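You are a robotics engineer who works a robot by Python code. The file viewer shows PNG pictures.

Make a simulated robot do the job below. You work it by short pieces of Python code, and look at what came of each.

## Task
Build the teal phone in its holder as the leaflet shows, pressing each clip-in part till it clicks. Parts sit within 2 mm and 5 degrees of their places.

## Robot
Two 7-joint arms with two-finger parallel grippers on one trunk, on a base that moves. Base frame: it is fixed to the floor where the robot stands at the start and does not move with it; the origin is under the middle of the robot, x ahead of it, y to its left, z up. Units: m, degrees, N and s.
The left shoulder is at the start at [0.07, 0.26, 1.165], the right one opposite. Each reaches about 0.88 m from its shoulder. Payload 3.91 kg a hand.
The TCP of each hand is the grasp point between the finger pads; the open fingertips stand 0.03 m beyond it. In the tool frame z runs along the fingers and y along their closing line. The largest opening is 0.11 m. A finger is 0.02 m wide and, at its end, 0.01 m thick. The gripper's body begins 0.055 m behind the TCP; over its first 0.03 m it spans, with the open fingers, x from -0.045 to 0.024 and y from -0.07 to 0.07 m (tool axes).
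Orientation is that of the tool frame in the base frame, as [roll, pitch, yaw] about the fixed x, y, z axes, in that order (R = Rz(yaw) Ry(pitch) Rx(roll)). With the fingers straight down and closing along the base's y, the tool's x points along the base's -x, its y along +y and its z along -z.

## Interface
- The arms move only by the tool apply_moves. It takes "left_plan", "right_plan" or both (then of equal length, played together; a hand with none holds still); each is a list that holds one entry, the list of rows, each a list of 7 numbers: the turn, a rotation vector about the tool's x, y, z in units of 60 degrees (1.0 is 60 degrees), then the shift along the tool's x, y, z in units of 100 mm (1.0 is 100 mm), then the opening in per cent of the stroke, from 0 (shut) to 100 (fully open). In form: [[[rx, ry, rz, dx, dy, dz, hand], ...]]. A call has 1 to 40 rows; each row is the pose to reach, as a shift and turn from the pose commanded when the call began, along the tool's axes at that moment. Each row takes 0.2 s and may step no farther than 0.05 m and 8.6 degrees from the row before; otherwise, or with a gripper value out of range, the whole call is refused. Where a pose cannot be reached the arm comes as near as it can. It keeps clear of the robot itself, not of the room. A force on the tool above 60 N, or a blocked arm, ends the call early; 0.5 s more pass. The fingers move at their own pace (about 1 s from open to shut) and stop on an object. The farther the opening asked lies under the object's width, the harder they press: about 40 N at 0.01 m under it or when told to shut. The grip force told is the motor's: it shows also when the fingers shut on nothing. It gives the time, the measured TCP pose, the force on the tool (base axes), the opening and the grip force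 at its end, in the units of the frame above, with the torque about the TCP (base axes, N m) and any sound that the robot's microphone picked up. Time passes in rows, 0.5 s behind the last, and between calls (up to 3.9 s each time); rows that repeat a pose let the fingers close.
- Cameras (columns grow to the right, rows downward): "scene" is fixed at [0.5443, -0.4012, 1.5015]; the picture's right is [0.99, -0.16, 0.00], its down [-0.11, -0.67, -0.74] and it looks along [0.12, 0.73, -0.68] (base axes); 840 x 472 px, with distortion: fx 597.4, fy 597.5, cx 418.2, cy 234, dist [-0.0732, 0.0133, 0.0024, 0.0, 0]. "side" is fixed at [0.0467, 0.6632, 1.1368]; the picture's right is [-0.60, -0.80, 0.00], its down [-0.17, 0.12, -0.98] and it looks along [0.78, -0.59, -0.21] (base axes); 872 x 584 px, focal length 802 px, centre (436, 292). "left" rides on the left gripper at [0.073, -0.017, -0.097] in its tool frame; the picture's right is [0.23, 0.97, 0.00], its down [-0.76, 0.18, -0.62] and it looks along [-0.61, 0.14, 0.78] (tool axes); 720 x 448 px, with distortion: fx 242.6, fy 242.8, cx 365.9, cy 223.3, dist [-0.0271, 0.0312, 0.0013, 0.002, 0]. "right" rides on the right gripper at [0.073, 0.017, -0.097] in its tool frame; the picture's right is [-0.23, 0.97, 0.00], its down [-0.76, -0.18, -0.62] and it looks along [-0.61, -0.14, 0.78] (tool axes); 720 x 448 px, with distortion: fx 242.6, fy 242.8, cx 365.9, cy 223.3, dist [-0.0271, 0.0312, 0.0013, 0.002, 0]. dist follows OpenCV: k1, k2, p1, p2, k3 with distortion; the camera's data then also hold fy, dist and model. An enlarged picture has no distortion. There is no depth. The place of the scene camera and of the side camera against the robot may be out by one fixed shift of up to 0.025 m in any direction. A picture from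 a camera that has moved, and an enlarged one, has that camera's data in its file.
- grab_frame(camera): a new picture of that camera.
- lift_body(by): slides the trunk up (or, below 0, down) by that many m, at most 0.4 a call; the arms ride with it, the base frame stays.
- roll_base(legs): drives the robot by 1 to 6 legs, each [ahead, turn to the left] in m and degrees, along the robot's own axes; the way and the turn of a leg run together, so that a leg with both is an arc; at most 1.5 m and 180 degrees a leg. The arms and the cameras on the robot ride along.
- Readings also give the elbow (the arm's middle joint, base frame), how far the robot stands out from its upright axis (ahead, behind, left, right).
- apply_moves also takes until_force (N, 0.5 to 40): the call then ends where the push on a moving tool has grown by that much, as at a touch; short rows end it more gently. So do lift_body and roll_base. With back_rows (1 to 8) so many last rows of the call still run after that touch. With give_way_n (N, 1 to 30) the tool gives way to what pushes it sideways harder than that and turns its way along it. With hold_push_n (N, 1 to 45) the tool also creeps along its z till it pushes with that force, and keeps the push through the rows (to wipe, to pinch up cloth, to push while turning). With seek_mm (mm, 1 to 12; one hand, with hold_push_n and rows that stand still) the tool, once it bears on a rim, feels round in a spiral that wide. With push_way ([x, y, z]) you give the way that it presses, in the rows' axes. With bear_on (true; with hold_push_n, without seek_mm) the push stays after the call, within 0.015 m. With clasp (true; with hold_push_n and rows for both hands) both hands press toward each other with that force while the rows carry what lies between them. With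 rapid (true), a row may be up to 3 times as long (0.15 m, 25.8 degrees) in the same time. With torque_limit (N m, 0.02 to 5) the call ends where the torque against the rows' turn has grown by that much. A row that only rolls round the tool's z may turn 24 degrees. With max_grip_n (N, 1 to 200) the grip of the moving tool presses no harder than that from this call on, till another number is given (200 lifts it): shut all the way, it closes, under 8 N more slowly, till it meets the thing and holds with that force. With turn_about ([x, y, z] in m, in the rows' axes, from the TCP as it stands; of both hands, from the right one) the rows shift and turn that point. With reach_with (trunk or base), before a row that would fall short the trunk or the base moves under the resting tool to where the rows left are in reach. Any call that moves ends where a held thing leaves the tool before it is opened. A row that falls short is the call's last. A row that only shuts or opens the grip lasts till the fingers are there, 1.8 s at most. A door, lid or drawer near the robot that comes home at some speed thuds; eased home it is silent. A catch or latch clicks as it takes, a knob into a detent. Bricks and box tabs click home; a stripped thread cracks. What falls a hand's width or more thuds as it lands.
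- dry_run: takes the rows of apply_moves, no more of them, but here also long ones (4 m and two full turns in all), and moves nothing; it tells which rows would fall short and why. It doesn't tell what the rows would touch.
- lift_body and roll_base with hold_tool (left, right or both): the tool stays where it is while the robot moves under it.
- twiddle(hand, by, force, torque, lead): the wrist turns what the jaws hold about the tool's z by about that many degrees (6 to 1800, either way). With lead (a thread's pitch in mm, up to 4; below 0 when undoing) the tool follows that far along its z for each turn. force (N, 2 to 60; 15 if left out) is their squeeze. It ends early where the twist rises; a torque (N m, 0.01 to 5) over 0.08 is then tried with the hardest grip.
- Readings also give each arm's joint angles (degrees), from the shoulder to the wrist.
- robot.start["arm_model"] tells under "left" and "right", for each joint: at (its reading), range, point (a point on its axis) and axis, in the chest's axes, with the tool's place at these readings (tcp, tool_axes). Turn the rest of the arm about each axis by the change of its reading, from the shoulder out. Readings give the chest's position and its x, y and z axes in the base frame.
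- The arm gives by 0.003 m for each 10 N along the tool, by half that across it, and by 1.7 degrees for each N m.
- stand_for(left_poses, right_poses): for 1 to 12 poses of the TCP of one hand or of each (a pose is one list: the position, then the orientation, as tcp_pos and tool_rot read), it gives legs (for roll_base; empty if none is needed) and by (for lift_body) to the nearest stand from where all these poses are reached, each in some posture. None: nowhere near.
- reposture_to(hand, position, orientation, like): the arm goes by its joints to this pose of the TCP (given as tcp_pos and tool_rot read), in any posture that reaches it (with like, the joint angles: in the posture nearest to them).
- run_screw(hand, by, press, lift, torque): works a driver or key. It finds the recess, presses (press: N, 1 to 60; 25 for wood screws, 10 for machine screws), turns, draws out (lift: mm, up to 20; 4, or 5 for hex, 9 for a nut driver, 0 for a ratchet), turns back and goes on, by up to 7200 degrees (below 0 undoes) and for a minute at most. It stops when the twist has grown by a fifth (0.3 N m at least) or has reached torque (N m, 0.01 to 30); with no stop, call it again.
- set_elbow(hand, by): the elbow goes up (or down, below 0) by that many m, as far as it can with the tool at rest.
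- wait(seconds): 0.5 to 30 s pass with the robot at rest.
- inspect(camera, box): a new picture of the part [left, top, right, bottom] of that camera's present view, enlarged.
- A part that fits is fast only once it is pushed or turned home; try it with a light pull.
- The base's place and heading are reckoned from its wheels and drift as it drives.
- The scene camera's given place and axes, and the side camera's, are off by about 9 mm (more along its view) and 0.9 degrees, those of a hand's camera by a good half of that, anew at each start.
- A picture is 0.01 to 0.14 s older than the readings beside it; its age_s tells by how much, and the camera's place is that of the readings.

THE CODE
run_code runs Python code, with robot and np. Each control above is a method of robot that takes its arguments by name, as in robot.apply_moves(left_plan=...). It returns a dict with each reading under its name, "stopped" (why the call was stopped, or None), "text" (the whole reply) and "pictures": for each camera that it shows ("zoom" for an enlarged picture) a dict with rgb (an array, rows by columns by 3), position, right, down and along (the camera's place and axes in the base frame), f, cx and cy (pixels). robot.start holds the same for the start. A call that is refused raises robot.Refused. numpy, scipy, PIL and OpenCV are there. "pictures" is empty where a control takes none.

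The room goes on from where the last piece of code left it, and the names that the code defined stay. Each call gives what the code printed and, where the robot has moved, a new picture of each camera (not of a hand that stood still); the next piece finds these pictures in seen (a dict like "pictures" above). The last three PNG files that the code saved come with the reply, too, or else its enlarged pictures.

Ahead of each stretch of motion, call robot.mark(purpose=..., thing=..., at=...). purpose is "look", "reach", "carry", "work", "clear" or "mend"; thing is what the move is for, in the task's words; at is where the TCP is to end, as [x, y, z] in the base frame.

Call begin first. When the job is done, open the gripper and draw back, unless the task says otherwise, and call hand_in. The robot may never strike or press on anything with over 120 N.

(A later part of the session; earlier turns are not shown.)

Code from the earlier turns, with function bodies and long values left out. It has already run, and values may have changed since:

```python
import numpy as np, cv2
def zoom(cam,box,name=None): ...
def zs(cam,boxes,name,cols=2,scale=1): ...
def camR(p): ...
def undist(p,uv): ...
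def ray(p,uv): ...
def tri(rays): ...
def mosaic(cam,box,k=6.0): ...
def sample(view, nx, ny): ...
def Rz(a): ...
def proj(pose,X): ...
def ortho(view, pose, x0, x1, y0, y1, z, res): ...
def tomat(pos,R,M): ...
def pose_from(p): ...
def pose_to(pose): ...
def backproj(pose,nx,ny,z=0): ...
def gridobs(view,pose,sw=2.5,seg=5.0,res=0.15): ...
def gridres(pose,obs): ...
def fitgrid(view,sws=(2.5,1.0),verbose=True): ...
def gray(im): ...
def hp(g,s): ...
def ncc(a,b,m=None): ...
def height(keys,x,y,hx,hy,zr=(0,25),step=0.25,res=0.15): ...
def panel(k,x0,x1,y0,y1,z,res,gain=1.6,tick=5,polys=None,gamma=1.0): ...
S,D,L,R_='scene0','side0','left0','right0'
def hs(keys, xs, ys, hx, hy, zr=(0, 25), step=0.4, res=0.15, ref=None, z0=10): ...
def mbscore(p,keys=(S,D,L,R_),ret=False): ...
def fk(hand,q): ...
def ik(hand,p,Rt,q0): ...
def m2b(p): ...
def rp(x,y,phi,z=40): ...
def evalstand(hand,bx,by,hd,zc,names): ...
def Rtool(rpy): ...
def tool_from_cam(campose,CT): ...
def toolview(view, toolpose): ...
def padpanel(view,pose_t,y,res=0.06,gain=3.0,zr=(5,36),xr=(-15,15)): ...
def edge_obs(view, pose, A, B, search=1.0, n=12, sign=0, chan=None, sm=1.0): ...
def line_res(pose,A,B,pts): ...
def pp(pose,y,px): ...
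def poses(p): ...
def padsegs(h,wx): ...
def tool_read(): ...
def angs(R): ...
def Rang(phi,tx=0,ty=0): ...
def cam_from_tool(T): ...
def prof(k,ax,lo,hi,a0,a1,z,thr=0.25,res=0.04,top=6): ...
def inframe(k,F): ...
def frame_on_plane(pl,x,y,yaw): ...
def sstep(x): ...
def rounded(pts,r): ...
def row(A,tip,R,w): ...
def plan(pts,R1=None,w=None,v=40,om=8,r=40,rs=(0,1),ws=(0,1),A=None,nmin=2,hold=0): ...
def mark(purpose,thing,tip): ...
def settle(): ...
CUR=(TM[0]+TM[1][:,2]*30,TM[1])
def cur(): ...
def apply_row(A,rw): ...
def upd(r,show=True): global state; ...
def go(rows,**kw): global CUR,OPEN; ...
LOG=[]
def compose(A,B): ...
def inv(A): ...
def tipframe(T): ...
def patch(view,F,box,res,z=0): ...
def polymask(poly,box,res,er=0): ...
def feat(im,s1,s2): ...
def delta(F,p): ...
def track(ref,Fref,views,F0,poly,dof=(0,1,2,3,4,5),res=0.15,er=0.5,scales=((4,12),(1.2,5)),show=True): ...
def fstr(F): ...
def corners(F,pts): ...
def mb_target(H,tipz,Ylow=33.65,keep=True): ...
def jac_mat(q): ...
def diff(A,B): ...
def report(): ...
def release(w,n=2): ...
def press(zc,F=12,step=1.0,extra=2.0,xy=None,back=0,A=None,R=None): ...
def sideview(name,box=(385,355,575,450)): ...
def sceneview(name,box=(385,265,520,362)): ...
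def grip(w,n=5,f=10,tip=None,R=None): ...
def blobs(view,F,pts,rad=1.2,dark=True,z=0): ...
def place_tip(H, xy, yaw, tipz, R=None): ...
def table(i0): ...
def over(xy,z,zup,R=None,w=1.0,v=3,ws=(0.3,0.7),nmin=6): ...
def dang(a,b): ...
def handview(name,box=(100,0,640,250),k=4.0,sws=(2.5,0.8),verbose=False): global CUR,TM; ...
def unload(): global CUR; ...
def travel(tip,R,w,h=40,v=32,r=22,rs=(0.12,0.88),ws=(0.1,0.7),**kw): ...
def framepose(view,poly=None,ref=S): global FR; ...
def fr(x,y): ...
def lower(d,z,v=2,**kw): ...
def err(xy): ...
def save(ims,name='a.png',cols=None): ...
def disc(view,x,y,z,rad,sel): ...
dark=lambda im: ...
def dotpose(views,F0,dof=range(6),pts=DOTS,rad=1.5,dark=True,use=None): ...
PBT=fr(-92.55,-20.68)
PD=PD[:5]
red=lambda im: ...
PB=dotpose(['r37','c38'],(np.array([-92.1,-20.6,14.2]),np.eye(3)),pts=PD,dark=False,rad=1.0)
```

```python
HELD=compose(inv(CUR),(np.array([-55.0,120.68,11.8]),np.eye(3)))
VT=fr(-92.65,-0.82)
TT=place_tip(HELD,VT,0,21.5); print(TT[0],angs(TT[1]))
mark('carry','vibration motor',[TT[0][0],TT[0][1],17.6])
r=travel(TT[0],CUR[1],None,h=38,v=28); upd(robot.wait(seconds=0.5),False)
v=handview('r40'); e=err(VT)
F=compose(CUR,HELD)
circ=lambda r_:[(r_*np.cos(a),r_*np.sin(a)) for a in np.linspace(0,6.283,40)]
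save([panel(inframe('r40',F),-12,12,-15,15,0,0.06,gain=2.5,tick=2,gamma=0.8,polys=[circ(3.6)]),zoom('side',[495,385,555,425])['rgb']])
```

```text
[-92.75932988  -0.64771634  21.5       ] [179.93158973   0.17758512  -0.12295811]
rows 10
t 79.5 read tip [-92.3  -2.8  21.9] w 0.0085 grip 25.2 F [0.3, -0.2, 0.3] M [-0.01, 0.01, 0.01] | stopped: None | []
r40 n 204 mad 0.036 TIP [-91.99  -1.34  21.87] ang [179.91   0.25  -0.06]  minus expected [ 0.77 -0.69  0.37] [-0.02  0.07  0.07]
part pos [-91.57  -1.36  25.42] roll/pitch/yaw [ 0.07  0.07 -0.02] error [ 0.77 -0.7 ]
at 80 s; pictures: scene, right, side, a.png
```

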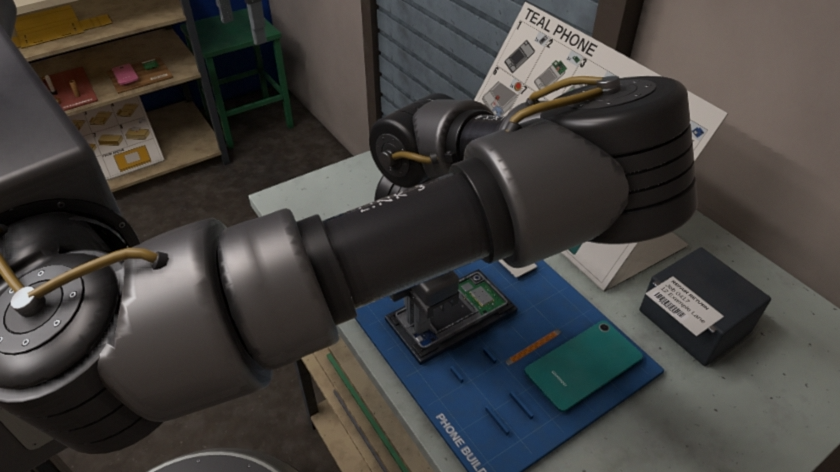

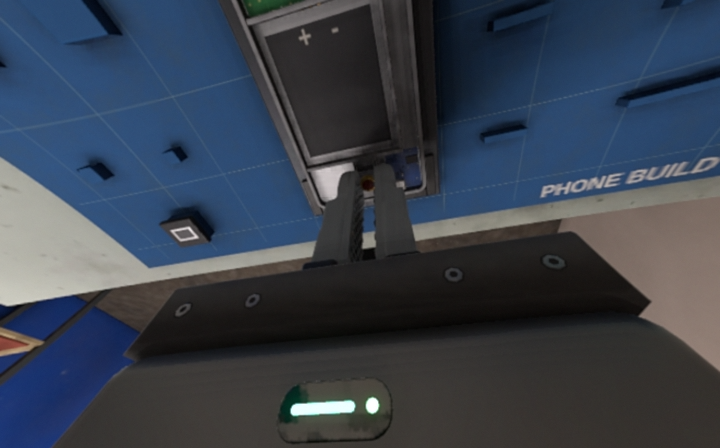

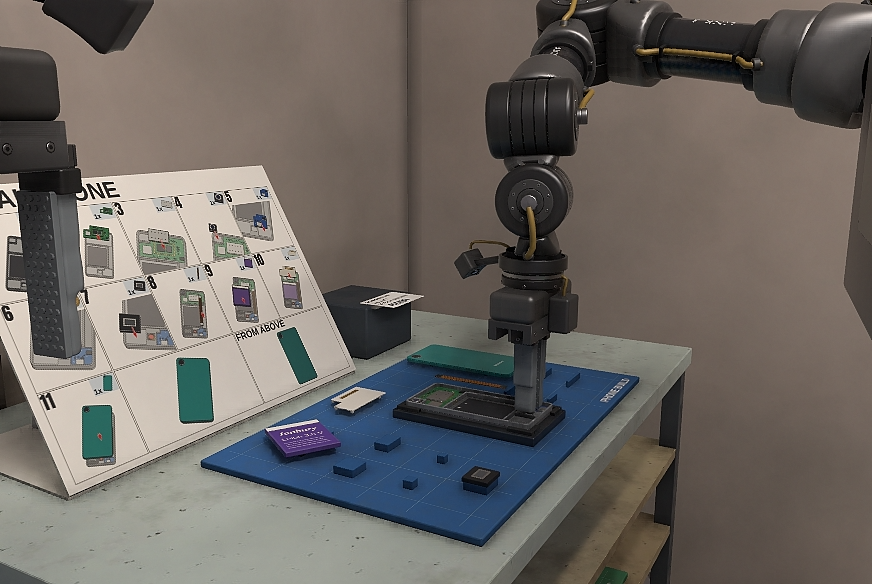

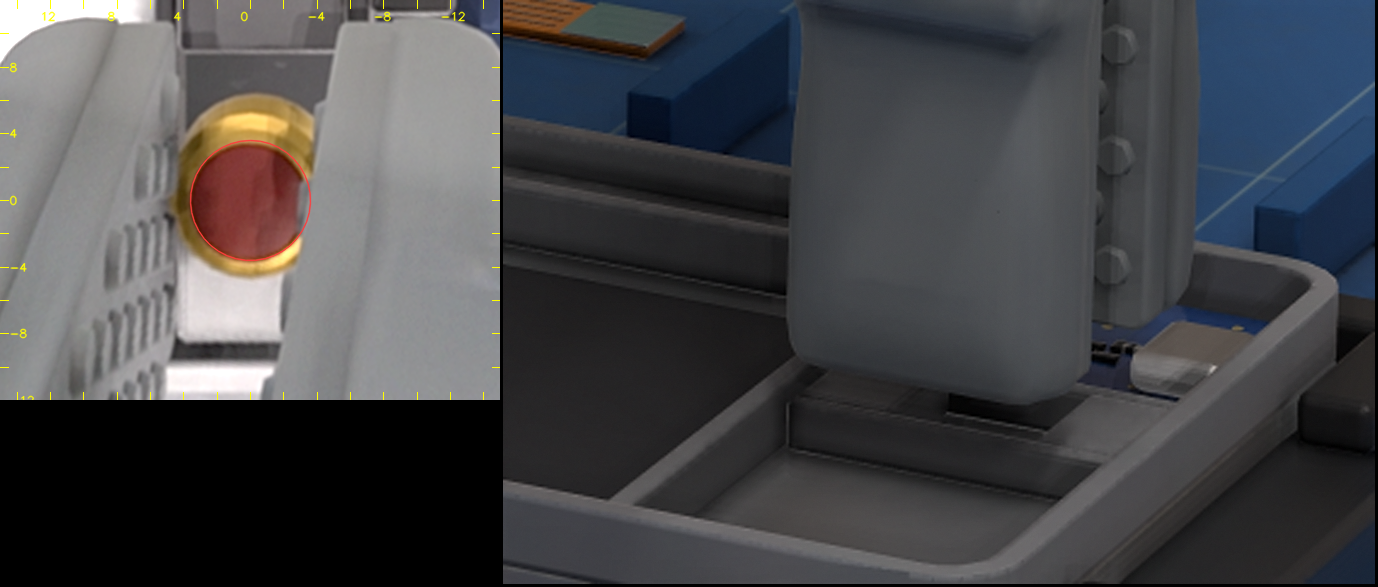

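```python
r=lower((-0.4,0.35),18.0); upd(robot.wait(seconds=0.5),False)
v=handview('r41'); e=err(VT)
```

```text
t 81.0 read tip [-92.   -1.2  17.3] w 0.0085 grip 24.5 F [-0.4, -1.2, 0.0] M [0.01, 0.01, -0.02] | stopped: None | []
r41 n 194 mad 0.031 TIP [-92.5   -0.24  18.04] ang [179.92   0.25  -0.06]  minus expected [-0.11  0.76  0.04] [ 0.01 -0.   -0.  ]
part pos [-92.08  -0.26  21.6 ] roll/pitch/yaw [ 0.07  0.06 -0.01] error [0.26 0.41]
at 82 s; pictures: scene, right, side, a.png
```

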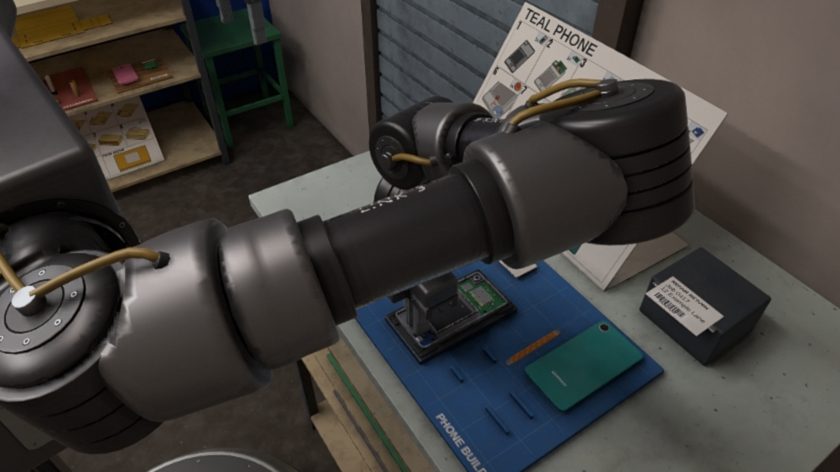

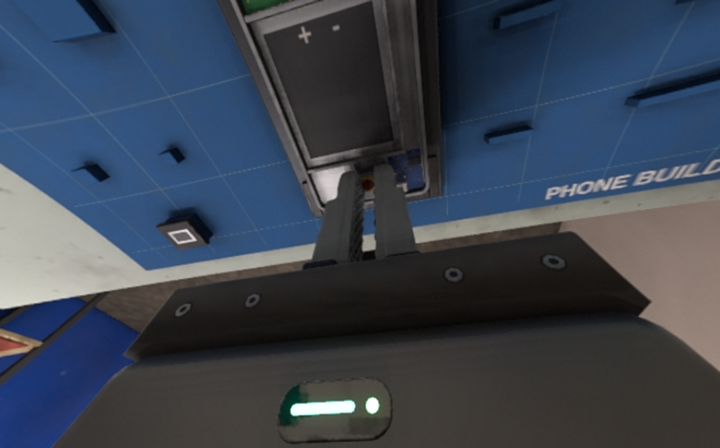

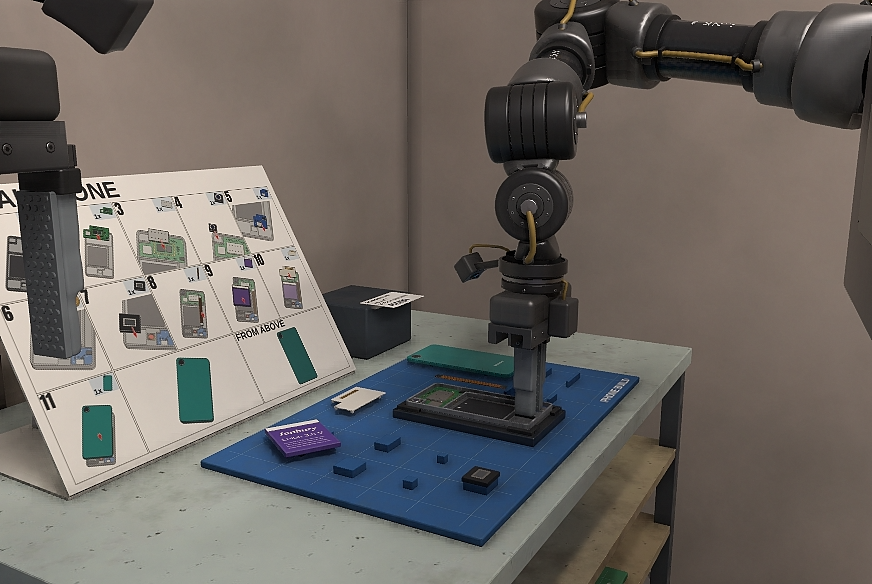

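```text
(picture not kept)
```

```python
r=go(plan([cur()[0]+[-0.3,-0.3,-0.5]],v=2,nmin=2)); upd(robot.wait(seconds=0.5),False)
v=handview('r42'); e=err(VT)
```

```text
t 82.2 read tip [-93.8  -1.8  17.5] w 0.0085 grip 24.8 F [0.5, -0.1, 1.5] M [-0.04, 0.02, 0.01] | stopped: None | []
r42 n 193 mad 0.031 TIP [-92.83  -0.94  17.12] ang [179.91   0.21  -0.05]  minus expected [-0.03 -0.4  -0.43] [-0.01 -0.03  0.01]
part pos [-92.41  -0.96  20.67] roll/pitch/yaw [ 0.04  0.08 -0.02] error [-0.07 -0.3 ]
at 83 s; pictures: scene, side, a.png
```

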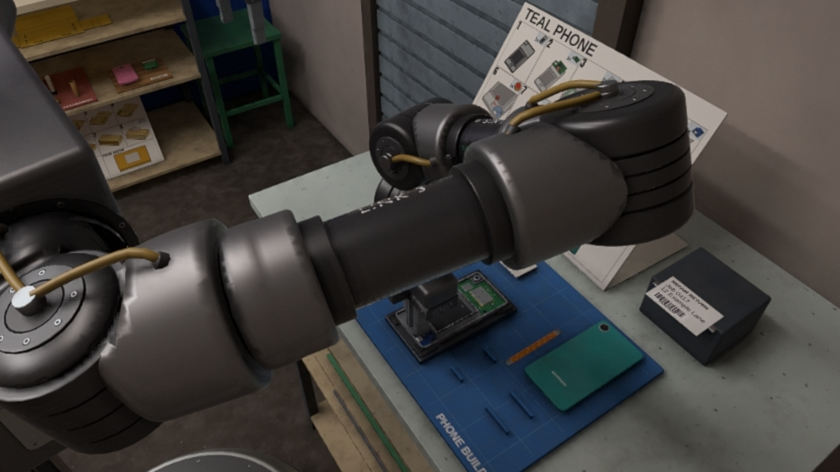

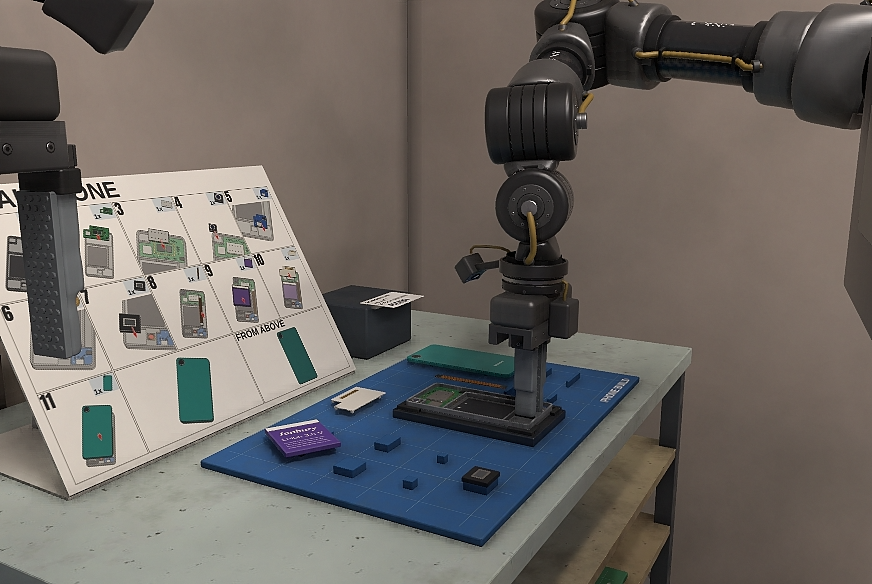

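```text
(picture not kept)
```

```python
mark('clear','vibration motor',cur()[0])
r=release(14)
v=handview('r43')
save([panel('r43',-105,-80,-16,15,16.5,0.06,gain=2.5,tick=2,gamma=0.8,polys=[np.array(circ(3.55))+VT]),zoom('side',[495,390,555,430])['rgb']])
```

```text
t 83.5 read tip [-93.7  -1.5  17.6] w 0.0137 grip 0.1 F [0.4, 0.0, -0.3] M [-0.02, 0.03, -0.01] | stopped: None | ['right_mean force: [-0.14, 0.17, 0.33]']
r43 n 192 mad 0.030 TIP [-92.72  -0.73  17.15] ang [179.91   0.19  -0.03]  minus expected [0.11 0.21 0.03] [ 0.01 -0.02  0.01]
at 84 s; pictures: scene, right, side, a.png
```

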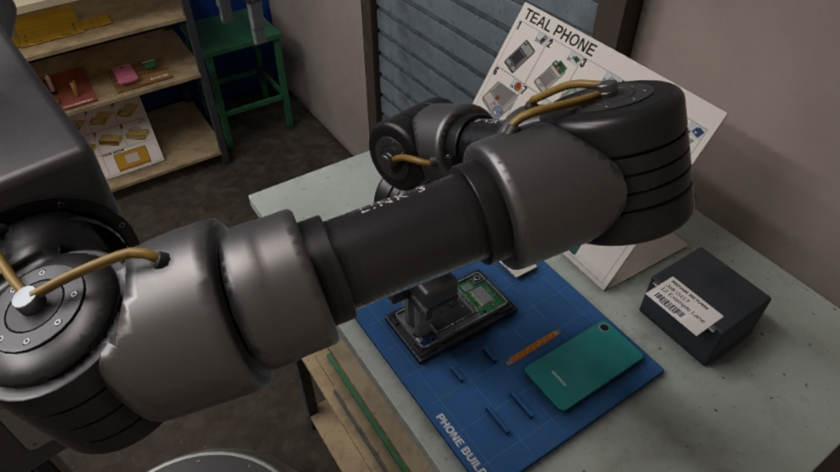

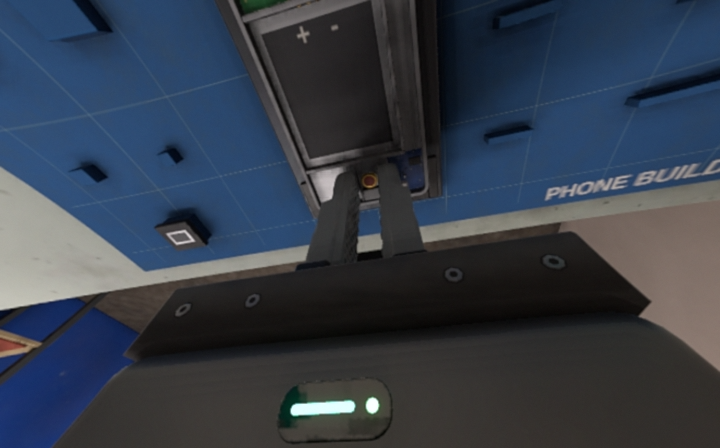

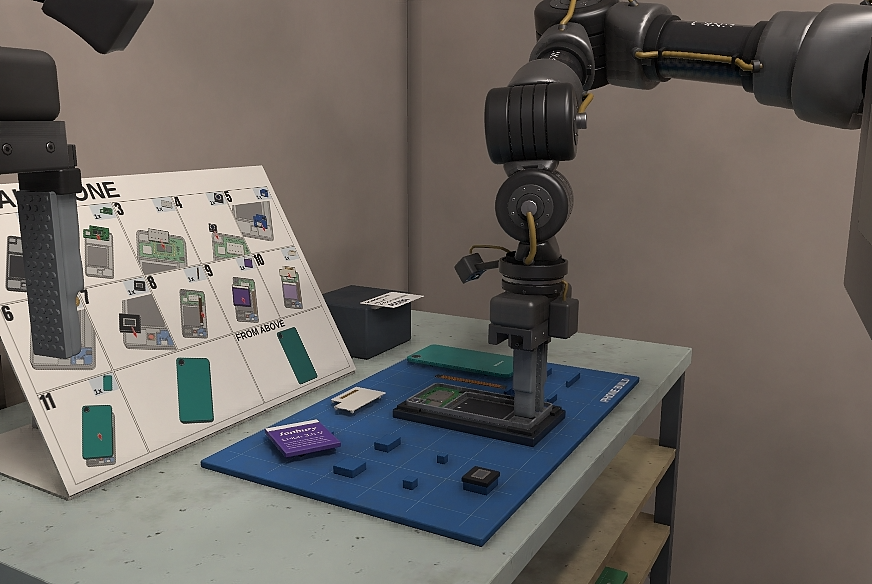

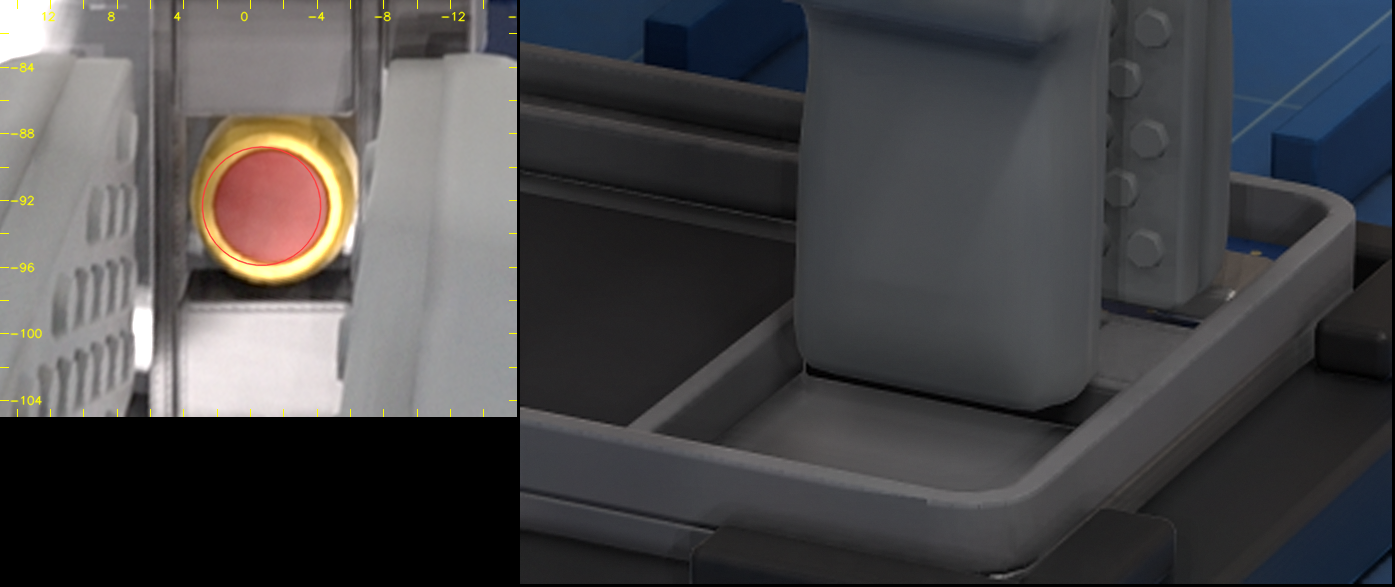

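```python
SP0=(np.array([-109.9,150.15,12.85]),np.eye(3)); SPOUT=[(12.5,13.1),(12.5,-13.1),(-12.5,-13.1),(-12.5,13.1)]
mark('reach','speaker',[-110,150.1,10.2])
r=travel([-110,150.1,14.5],Rang(-180),35,h=42,ws=(0.15,0.7),max_grip_n=200)
v=handview('r44',box=(150,0,690,250))
sceneview('c44'); framepose('c44',poly=[(-12,37),(-12,-37),(-78,-37),(-78,8),(-109,8),(-109,37)])
for z in (16.5,18): print(z,disc('c44',-92.4,-1,z,6,red),disc('r43',-92.4,-1,z,6,red))
for nm,args in dict(xp=(0,10,16,-9,9,-0.35),xm=(0,-16,-10,-9,9,-0.35),yp=(1,11,16,-9,9,-0.35),ym=(1,-16,-11,-9,9,-0.35)).items():
    print(nm,' | '.join(k+': '+prof(inframe(k,SP0),*args,top=2) for k in ('r44','r33','c44',D,L)))
save([panel(inframe('r44',SP0),-18,18,-24,24,0,0.08,gain=2.0,tick=2,polys=[SPOUT],gamma=0.8),panel('c44',-110,-74,-38,38,16.5,0.08,gain=2.2,tick=2,gamma=0.8)])
```

```text
rows 10
t 86.1 read tip [-110.9  149.7   15. ] w 0.0345 grip 0.0 F [0.0, 0.0, 0.1] M [-0.02, 0.02, -0.04] | stopped: None | []
r44 n 147 mad 0.028 TIP [-110.2   150.46   14.9 ] ang [-179.85   -0.01   -0.06]  minus expected [-0.2   0.36  0.4 ] [ 0.15 -0.01 -0.06]
track d [-0.01 -0.03  0.    0.    0.    0.03] ncc 0.98 -> pos [ 0.3   0.16 18.5 ] roll/pitch/yaw [0.   0.   0.05]
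16.5 [-92.286  -0.987   7.475   7.586] [-92.349  -1.244   6.984   7.042]
18 [-92.921  -1.965   7.46    7.57 ] [-91.561  -1.428   6.904   6.96 ]
xp r44: 13.04+ 14.24+ | r33: 11.84- 12.56- | c44:  | side0: 12.52+ | left0: 12.84- 14.68+
xm r44: -12.48- -12.12+ | r33: -12.36- | c44:  | side0: -15.92- | left0: -12.92- -12.36+
yp r44: 12.92- 13.36+ | r33: 12.64+ 13.40- | c44:  | side0: 13.48- 14.36- | left0: 13.36- 15.28+
ym r44: -13.48- -12.80+ | r33:  | c44:  | side0: -13.28- | left0: -13.20-
at 86 s; pictures: scene, right, side, a.png
```

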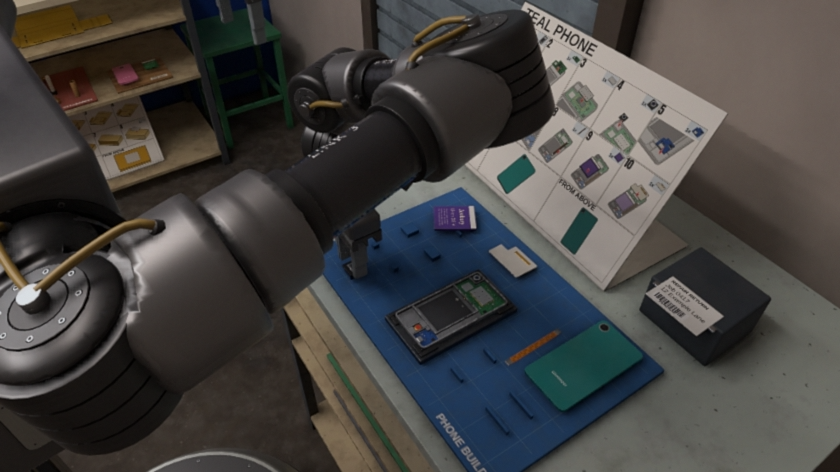

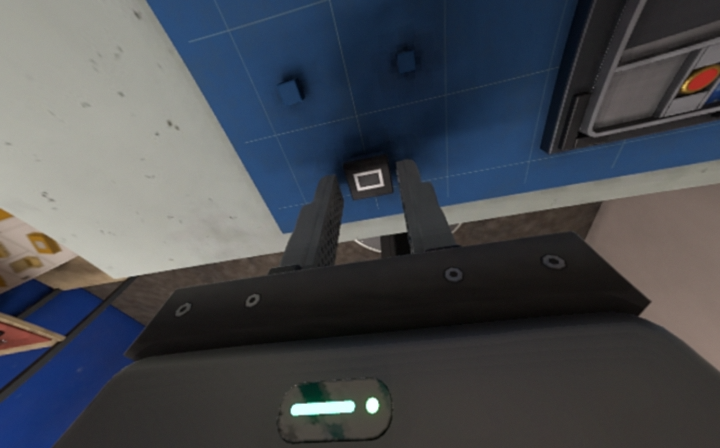

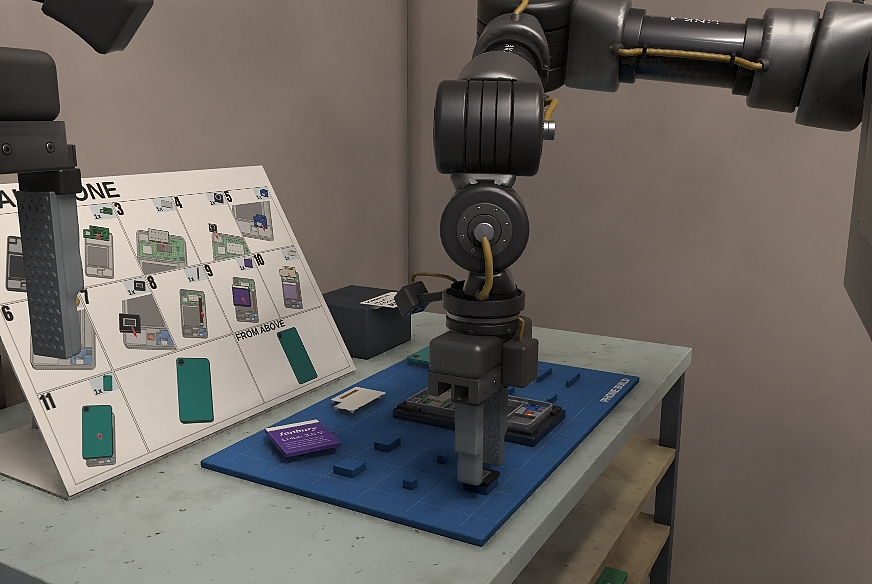

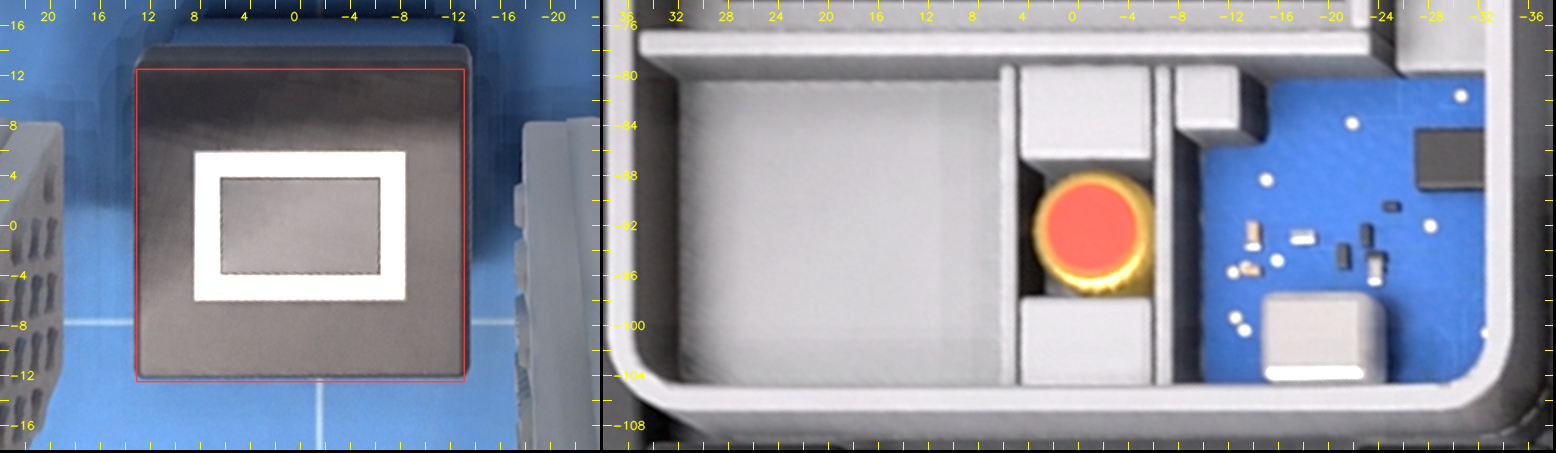

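```python
mark('reach','speaker',[-110,150.1,10.2])
r=grip(24.0,n=7,f=8,tip=[-110.1,150.25,10.3])
v=handview('r45',box=(150,0,690,250))
GR=[(7.5,10),(7.5,-9.5),(-7.5,-9.5),(-7.5,10)]
SP=track('r44',SP0,'r45',SP0,GR,er=0.0,res=0.1,scales=((5,15),(1.5,6)))
save([panel(inframe('r45',SP),-18,18,-24,24,0,0.08,gain=2.0,tick=2,polys=[SPOUT],gamma=0.8),zoom('side',[450,460,510,500])['rgb']])
```

```text
t 87.9 read tip [-110.3  149.2    9.3] w 0.0265 grip 7.7 F [0.2, 0.3, -0.6] M [0.0, 0.0, -0.01] | stopped: None | ['right_mean force: [-0.2, 0.24, -0.11]']
r45 n 145 mad 0.023 TIP [-110.19  150.26    9.6 ] ang [-179.88   -0.07   -0.  ]  minus expected [-0.09  0.01 -0.7 ] [-0.02 -0.06  0.06]
track d [ 0.28  0.04  0.58 -0.59  0.17  0.17] ncc 0.98 -> pos [-109.62  150.19   13.43] roll/pitch/yaw [-0.59  0.17  0.17]
at 88 s; pictures: scene, right, side, a.png
```

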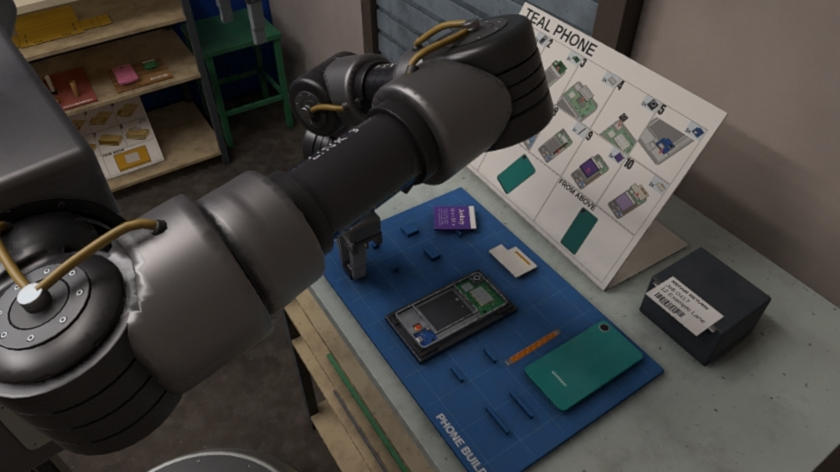

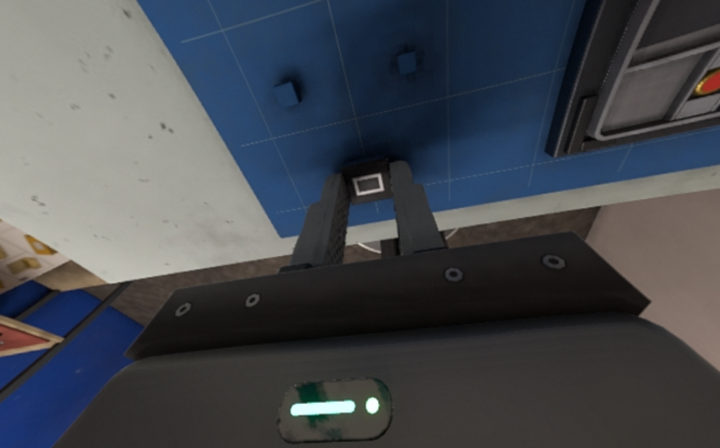

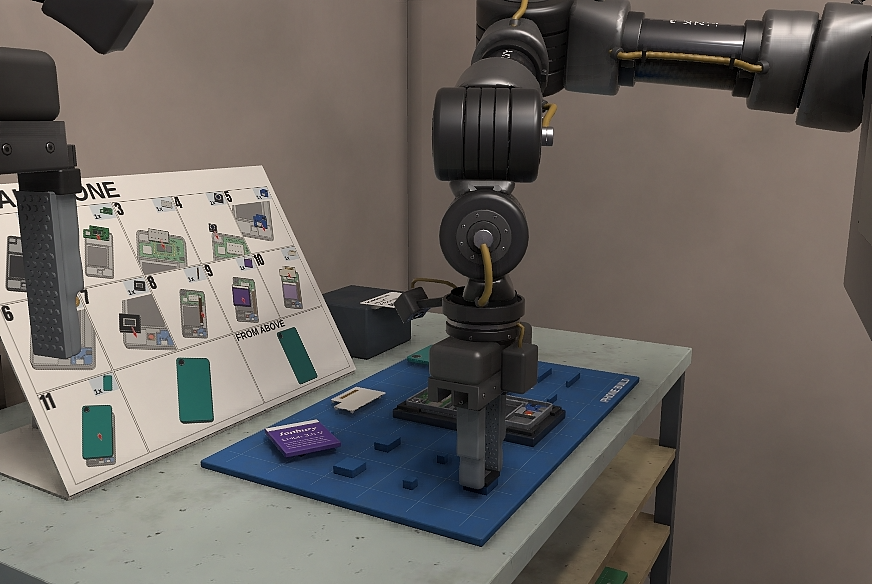

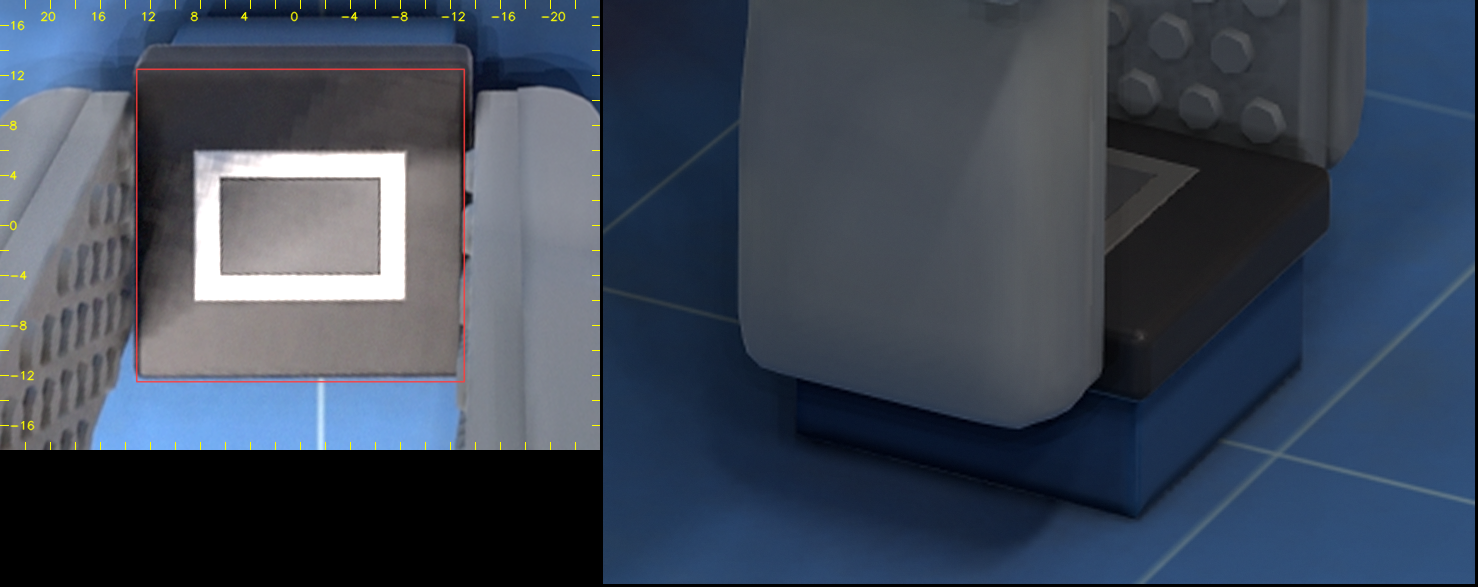

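```python
HELD=compose(inv(CUR),(np.array([-109.8,150.19,13.1]),Rz(0.12)))
ST=fr(-92.55,20.1)
TT=place_tip(HELD,ST,0,22.5); print(TT[0],angs(TT[1]))
mark('carry','speaker',[TT[0][0],TT[0][1],19])
r=travel(TT[0],CUR[1],None,h=40,v=28); upd(robot.wait(seconds=0.5),False)
v=handview('r46'); e=err(ST)
SP2=track('r45',compose(LOG[-2][2],HELD),'r46',compose(CUR,HELD),GR,dof=(0,1,5),er=0.0,res=0.1,scales=((1.5,6),))
r=lower(-0.5*e-[0.1,0.1],19.2); upd(robot.wait(seconds=0.5),False)
v=handview('r47'); e=err(ST)
```

```text
[-92.66373518  20.24266528  22.5       ] [-179.99512451   -0.07211932   -0.00225462]
rows 10
t 90.4 read tip [-93.2  19.1  23.3] w 0.0265 grip 7.7 F [0.0, 0.1, 0.2] M [0.03, -0.06, 0.0] | stopped: None | []
r46 n 206 mad 0.039 TIP [-92.52  19.89  22.74] ang [-179.88    0.01   -0.05]  minus expected [ 0.15 -0.36  0.24] [-0.    0.08 -0.05]
part pos [-92.13  19.81  26.24] roll/pitch/yaw [ 0.08 -0.05  0.12] error [ 0.14 -0.36]
track d [ 0.01 -0.    0.    0.    0.   -0.  ] ncc 0.99 -> pos [-92.12  19.81  26.24] roll/pitch/yaw [ 0.08 -0.05  0.11]
t 92.2 read tip [-93.6  18.9  18.7] w 0.0265 grip 8.1 F [0.3, -0.1, 0.0] M [0.0, 0.02, 0.0] | stopped: None | []
r47 n 200 mad 0.041 TIP [-93.53  19.53  19.28] ang [-179.88    0.01   -0.06]  minus expected [-0.84 -0.43  0.08] [-0.    0.   -0.01]
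part pos [-93.14  19.46  22.78] roll/pitch/yaw [ 0.08 -0.06  0.12] error [-0.87 -0.71]
at 93 s; pictures: scene, right, side, a.png
```

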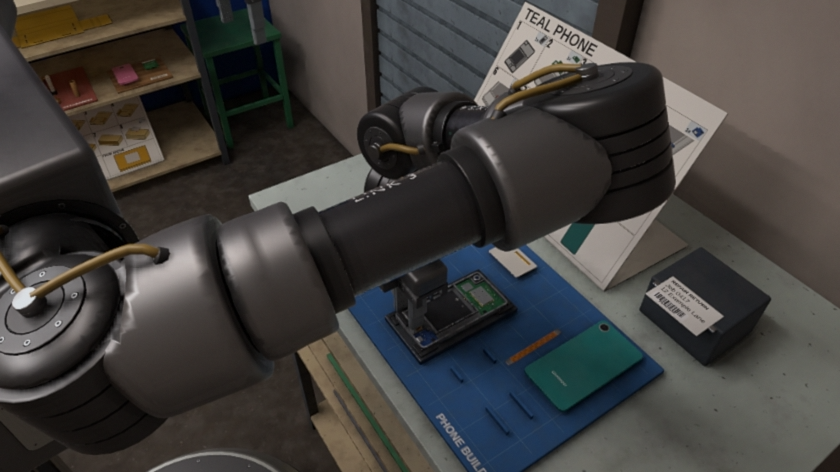

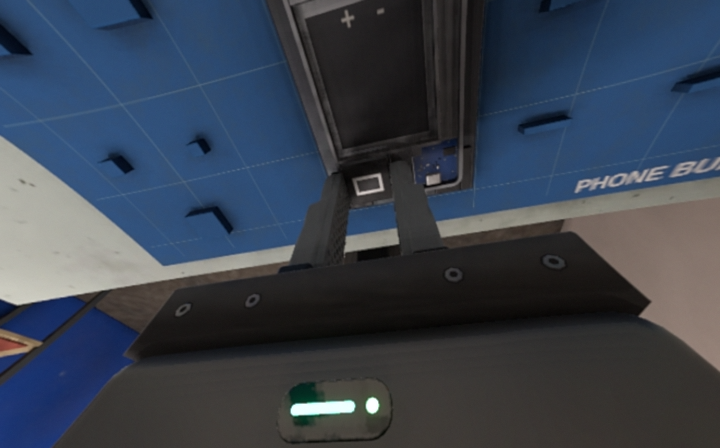

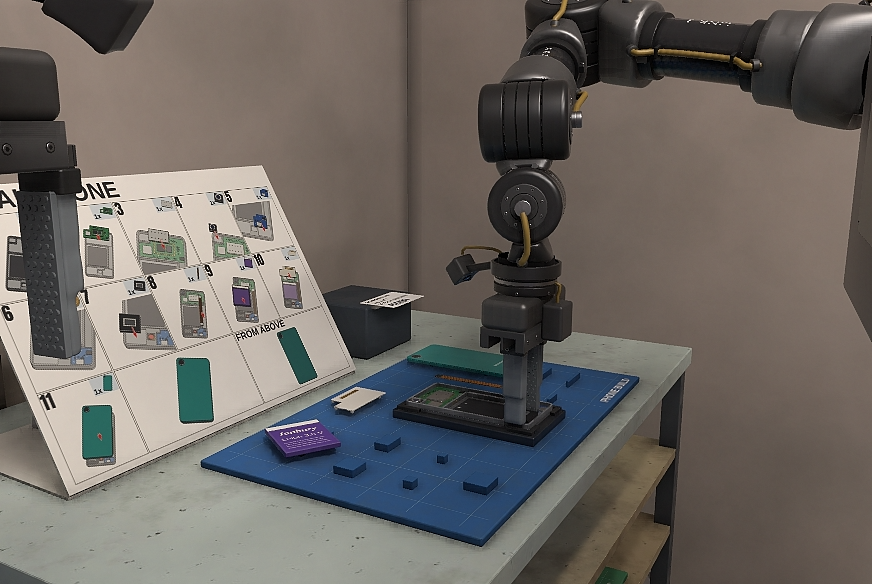

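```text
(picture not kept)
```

```python
r=go(plan([cur()[0]+[0.55,0.5,-0.1]],v=2,nmin=2)); upd(robot.wait(seconds=0.5),False)
v=handview('r48'); e=err(ST)
SP2=track('r45',compose(LOG[-4][2],HELD),'r48',compose(CUR,HELD),GR,dof=(0,1,5),er=0.0,res=0.1,scales=((1.5,6),))
```

```text
t 93.4 read tip [-92.4  19.4  19.1] w 0.0265 grip 8.0 F [-0.2, 0.9, 1.1] M [0.01, 0.0, -0.03] | stopped: None | []
r48 n 199 mad 0.039 TIP [-92.89  20.53  19.14] ang [-179.87    0.01   -0.05]  minus expected [ 0.08  0.5  -0.04] [0.01 0.   0.01]
part pos [-92.5   20.46  22.65] roll/pitch/yaw [ 0.08 -0.05  0.12] error [-0.23  0.28]
track d [ 0.01 -0.    0.    0.    0.   -0.  ] ncc 0.99 -> pos [-92.5   20.45  22.65] roll/pitch/yaw [ 0.08 -0.05  0.12]
at 94 s; pictures: scene, side, a.png
```

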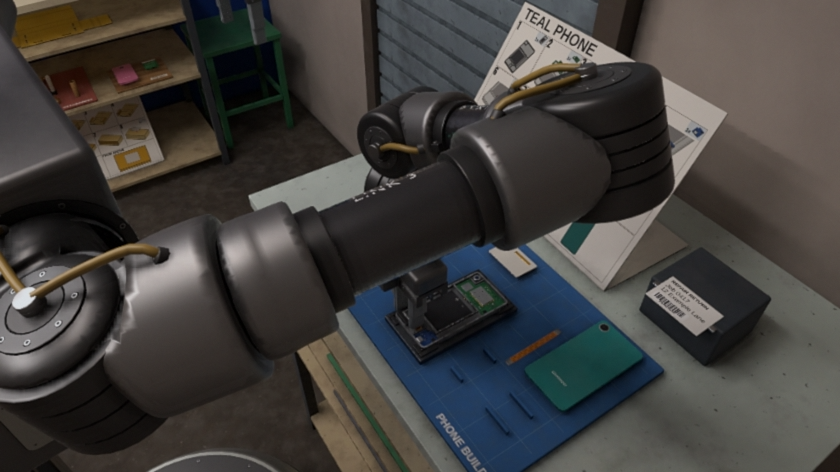

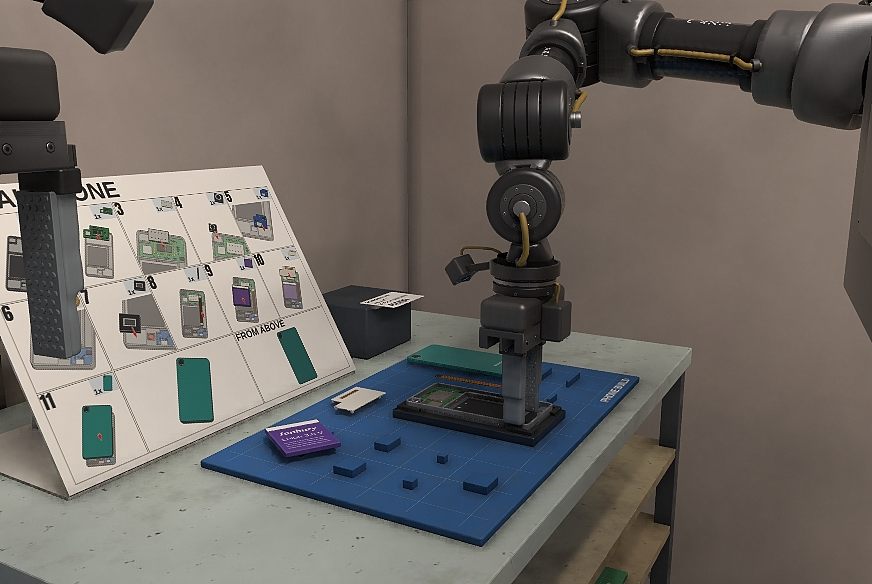

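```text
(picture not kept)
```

```python
mark('clear','speaker',cur()[0])
r=release(31.5)
v=handview('r49')
SP=track('r44',SP0,'r49',(np.r_[ST,18.3],np.eye(3)),GR,er=0.0,res=0.1,scales=((5,15),(1.5,6)))
save([panel('r49',-112,-72,0,42,SP[0][2],0.08,gain=2.2,tick=2,gamma=0.8),zoom('side',[485,395,545,435])['rgb']])
```

```text
t 94.7 read tip [-92.2  19.6  19. ] w 0.0315 grip 0.0 F [0.5, 0.2, -0.1] M [0.0, 0.03, -0.02] | stopped: None | ['right_mean force: [0.07, -0.1, 0.07]']
r49 n 195 mad 0.042 TIP [-92.75  20.63  19.  ] ang [-179.88    0.01   -0.05]  minus expected [ 0.14  0.1  -0.14] [-0.01 -0.    0.01]
track d [ 0.08 -0.33  0.77 -0.06 -0.19  0.03] ncc 1.00 -> pos [-92.19  19.85  19.07] roll/pitch/yaw [-0.06 -0.19  0.03]
at 95 s; pictures: scene, right, side, a.png
```

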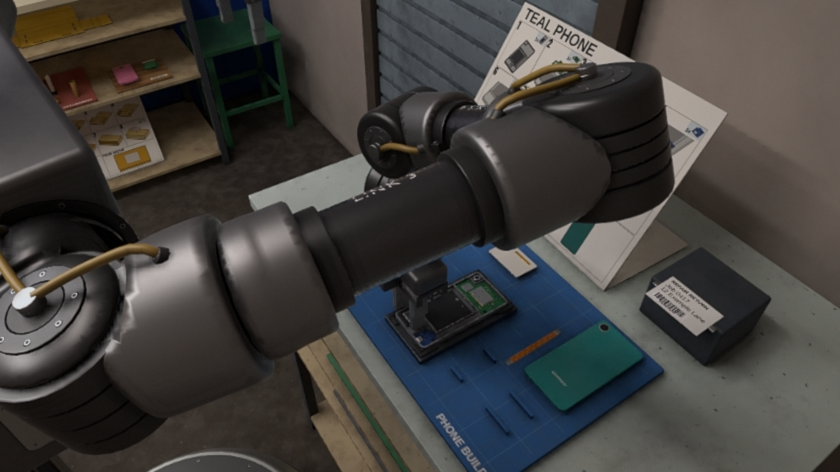

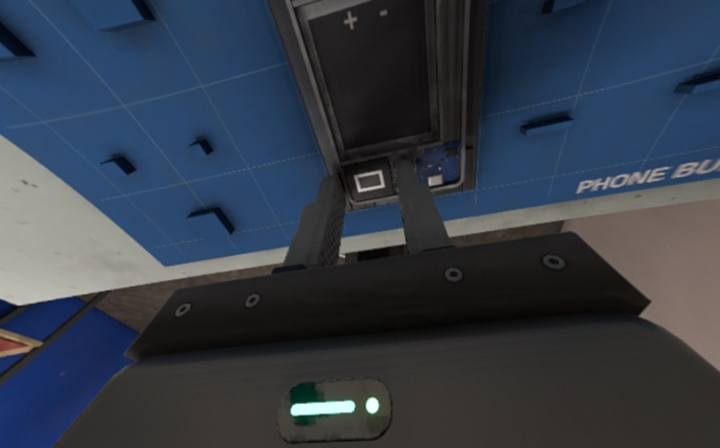

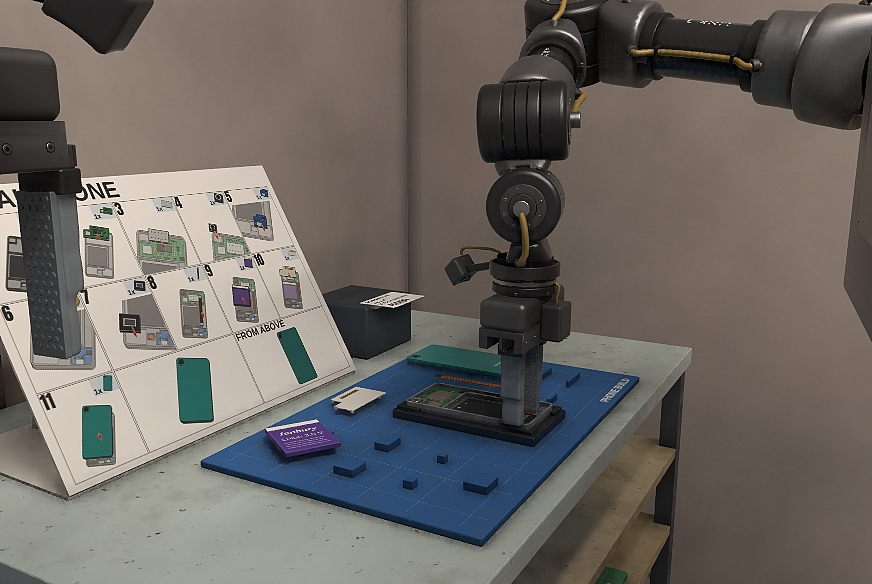

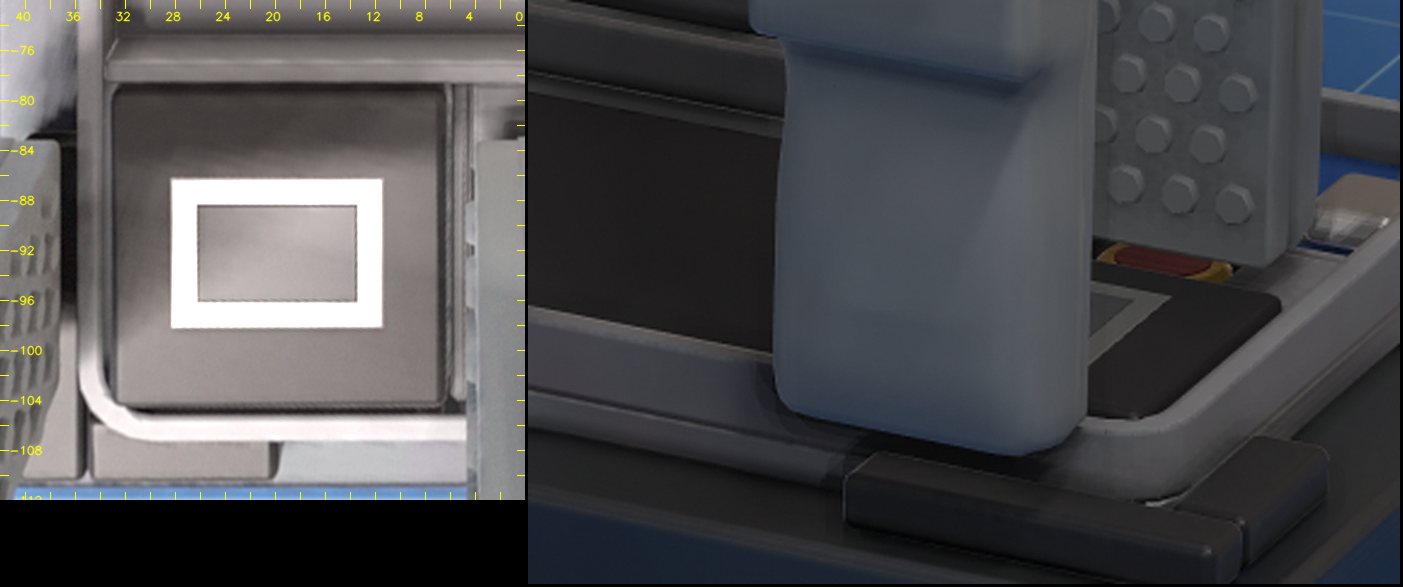

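```python
mark('work','speaker',[-91.8,19.5,17.8])
r=over((-91.8,19.5),22.8,24.5)
r=press(19.1,16,extra=4)
v=handview('r50')
```

```text
t 96.0 read tip [-94.   19.   23.5] w 0.0 grip 31.4 F [-0.6, -0.2, -0.2] M [-0.01, -0.01, -0.03] | stopped: None | []
t 98.9 read tip [-91.6  18.   17.4] w 0.0 grip 31.0 F [-0.1, 0.1, 0.9] M [0.01, -0.05, -0.03] | stopped: stopped in row 12 (right hand): the force on the tool changed by as much as was asked; the commanded pose now lies on the row's line, as far along as the tool got | ['heard: snap', "stopped in row 12 (right hand): the force on the tool changed by as much as was asked; the commanded pose now lies on the row's line, as far along as the tool got"]
r50 n 194 mad 0.043 TIP [-91.65  19.07  17.63] ang [-179.88    0.02   -0.05]  minus expected [-0.03  1.07  0.22] [ 0.07  0.22 -0.05]
at 99 s; pictures: scene, right, side, a.png
```

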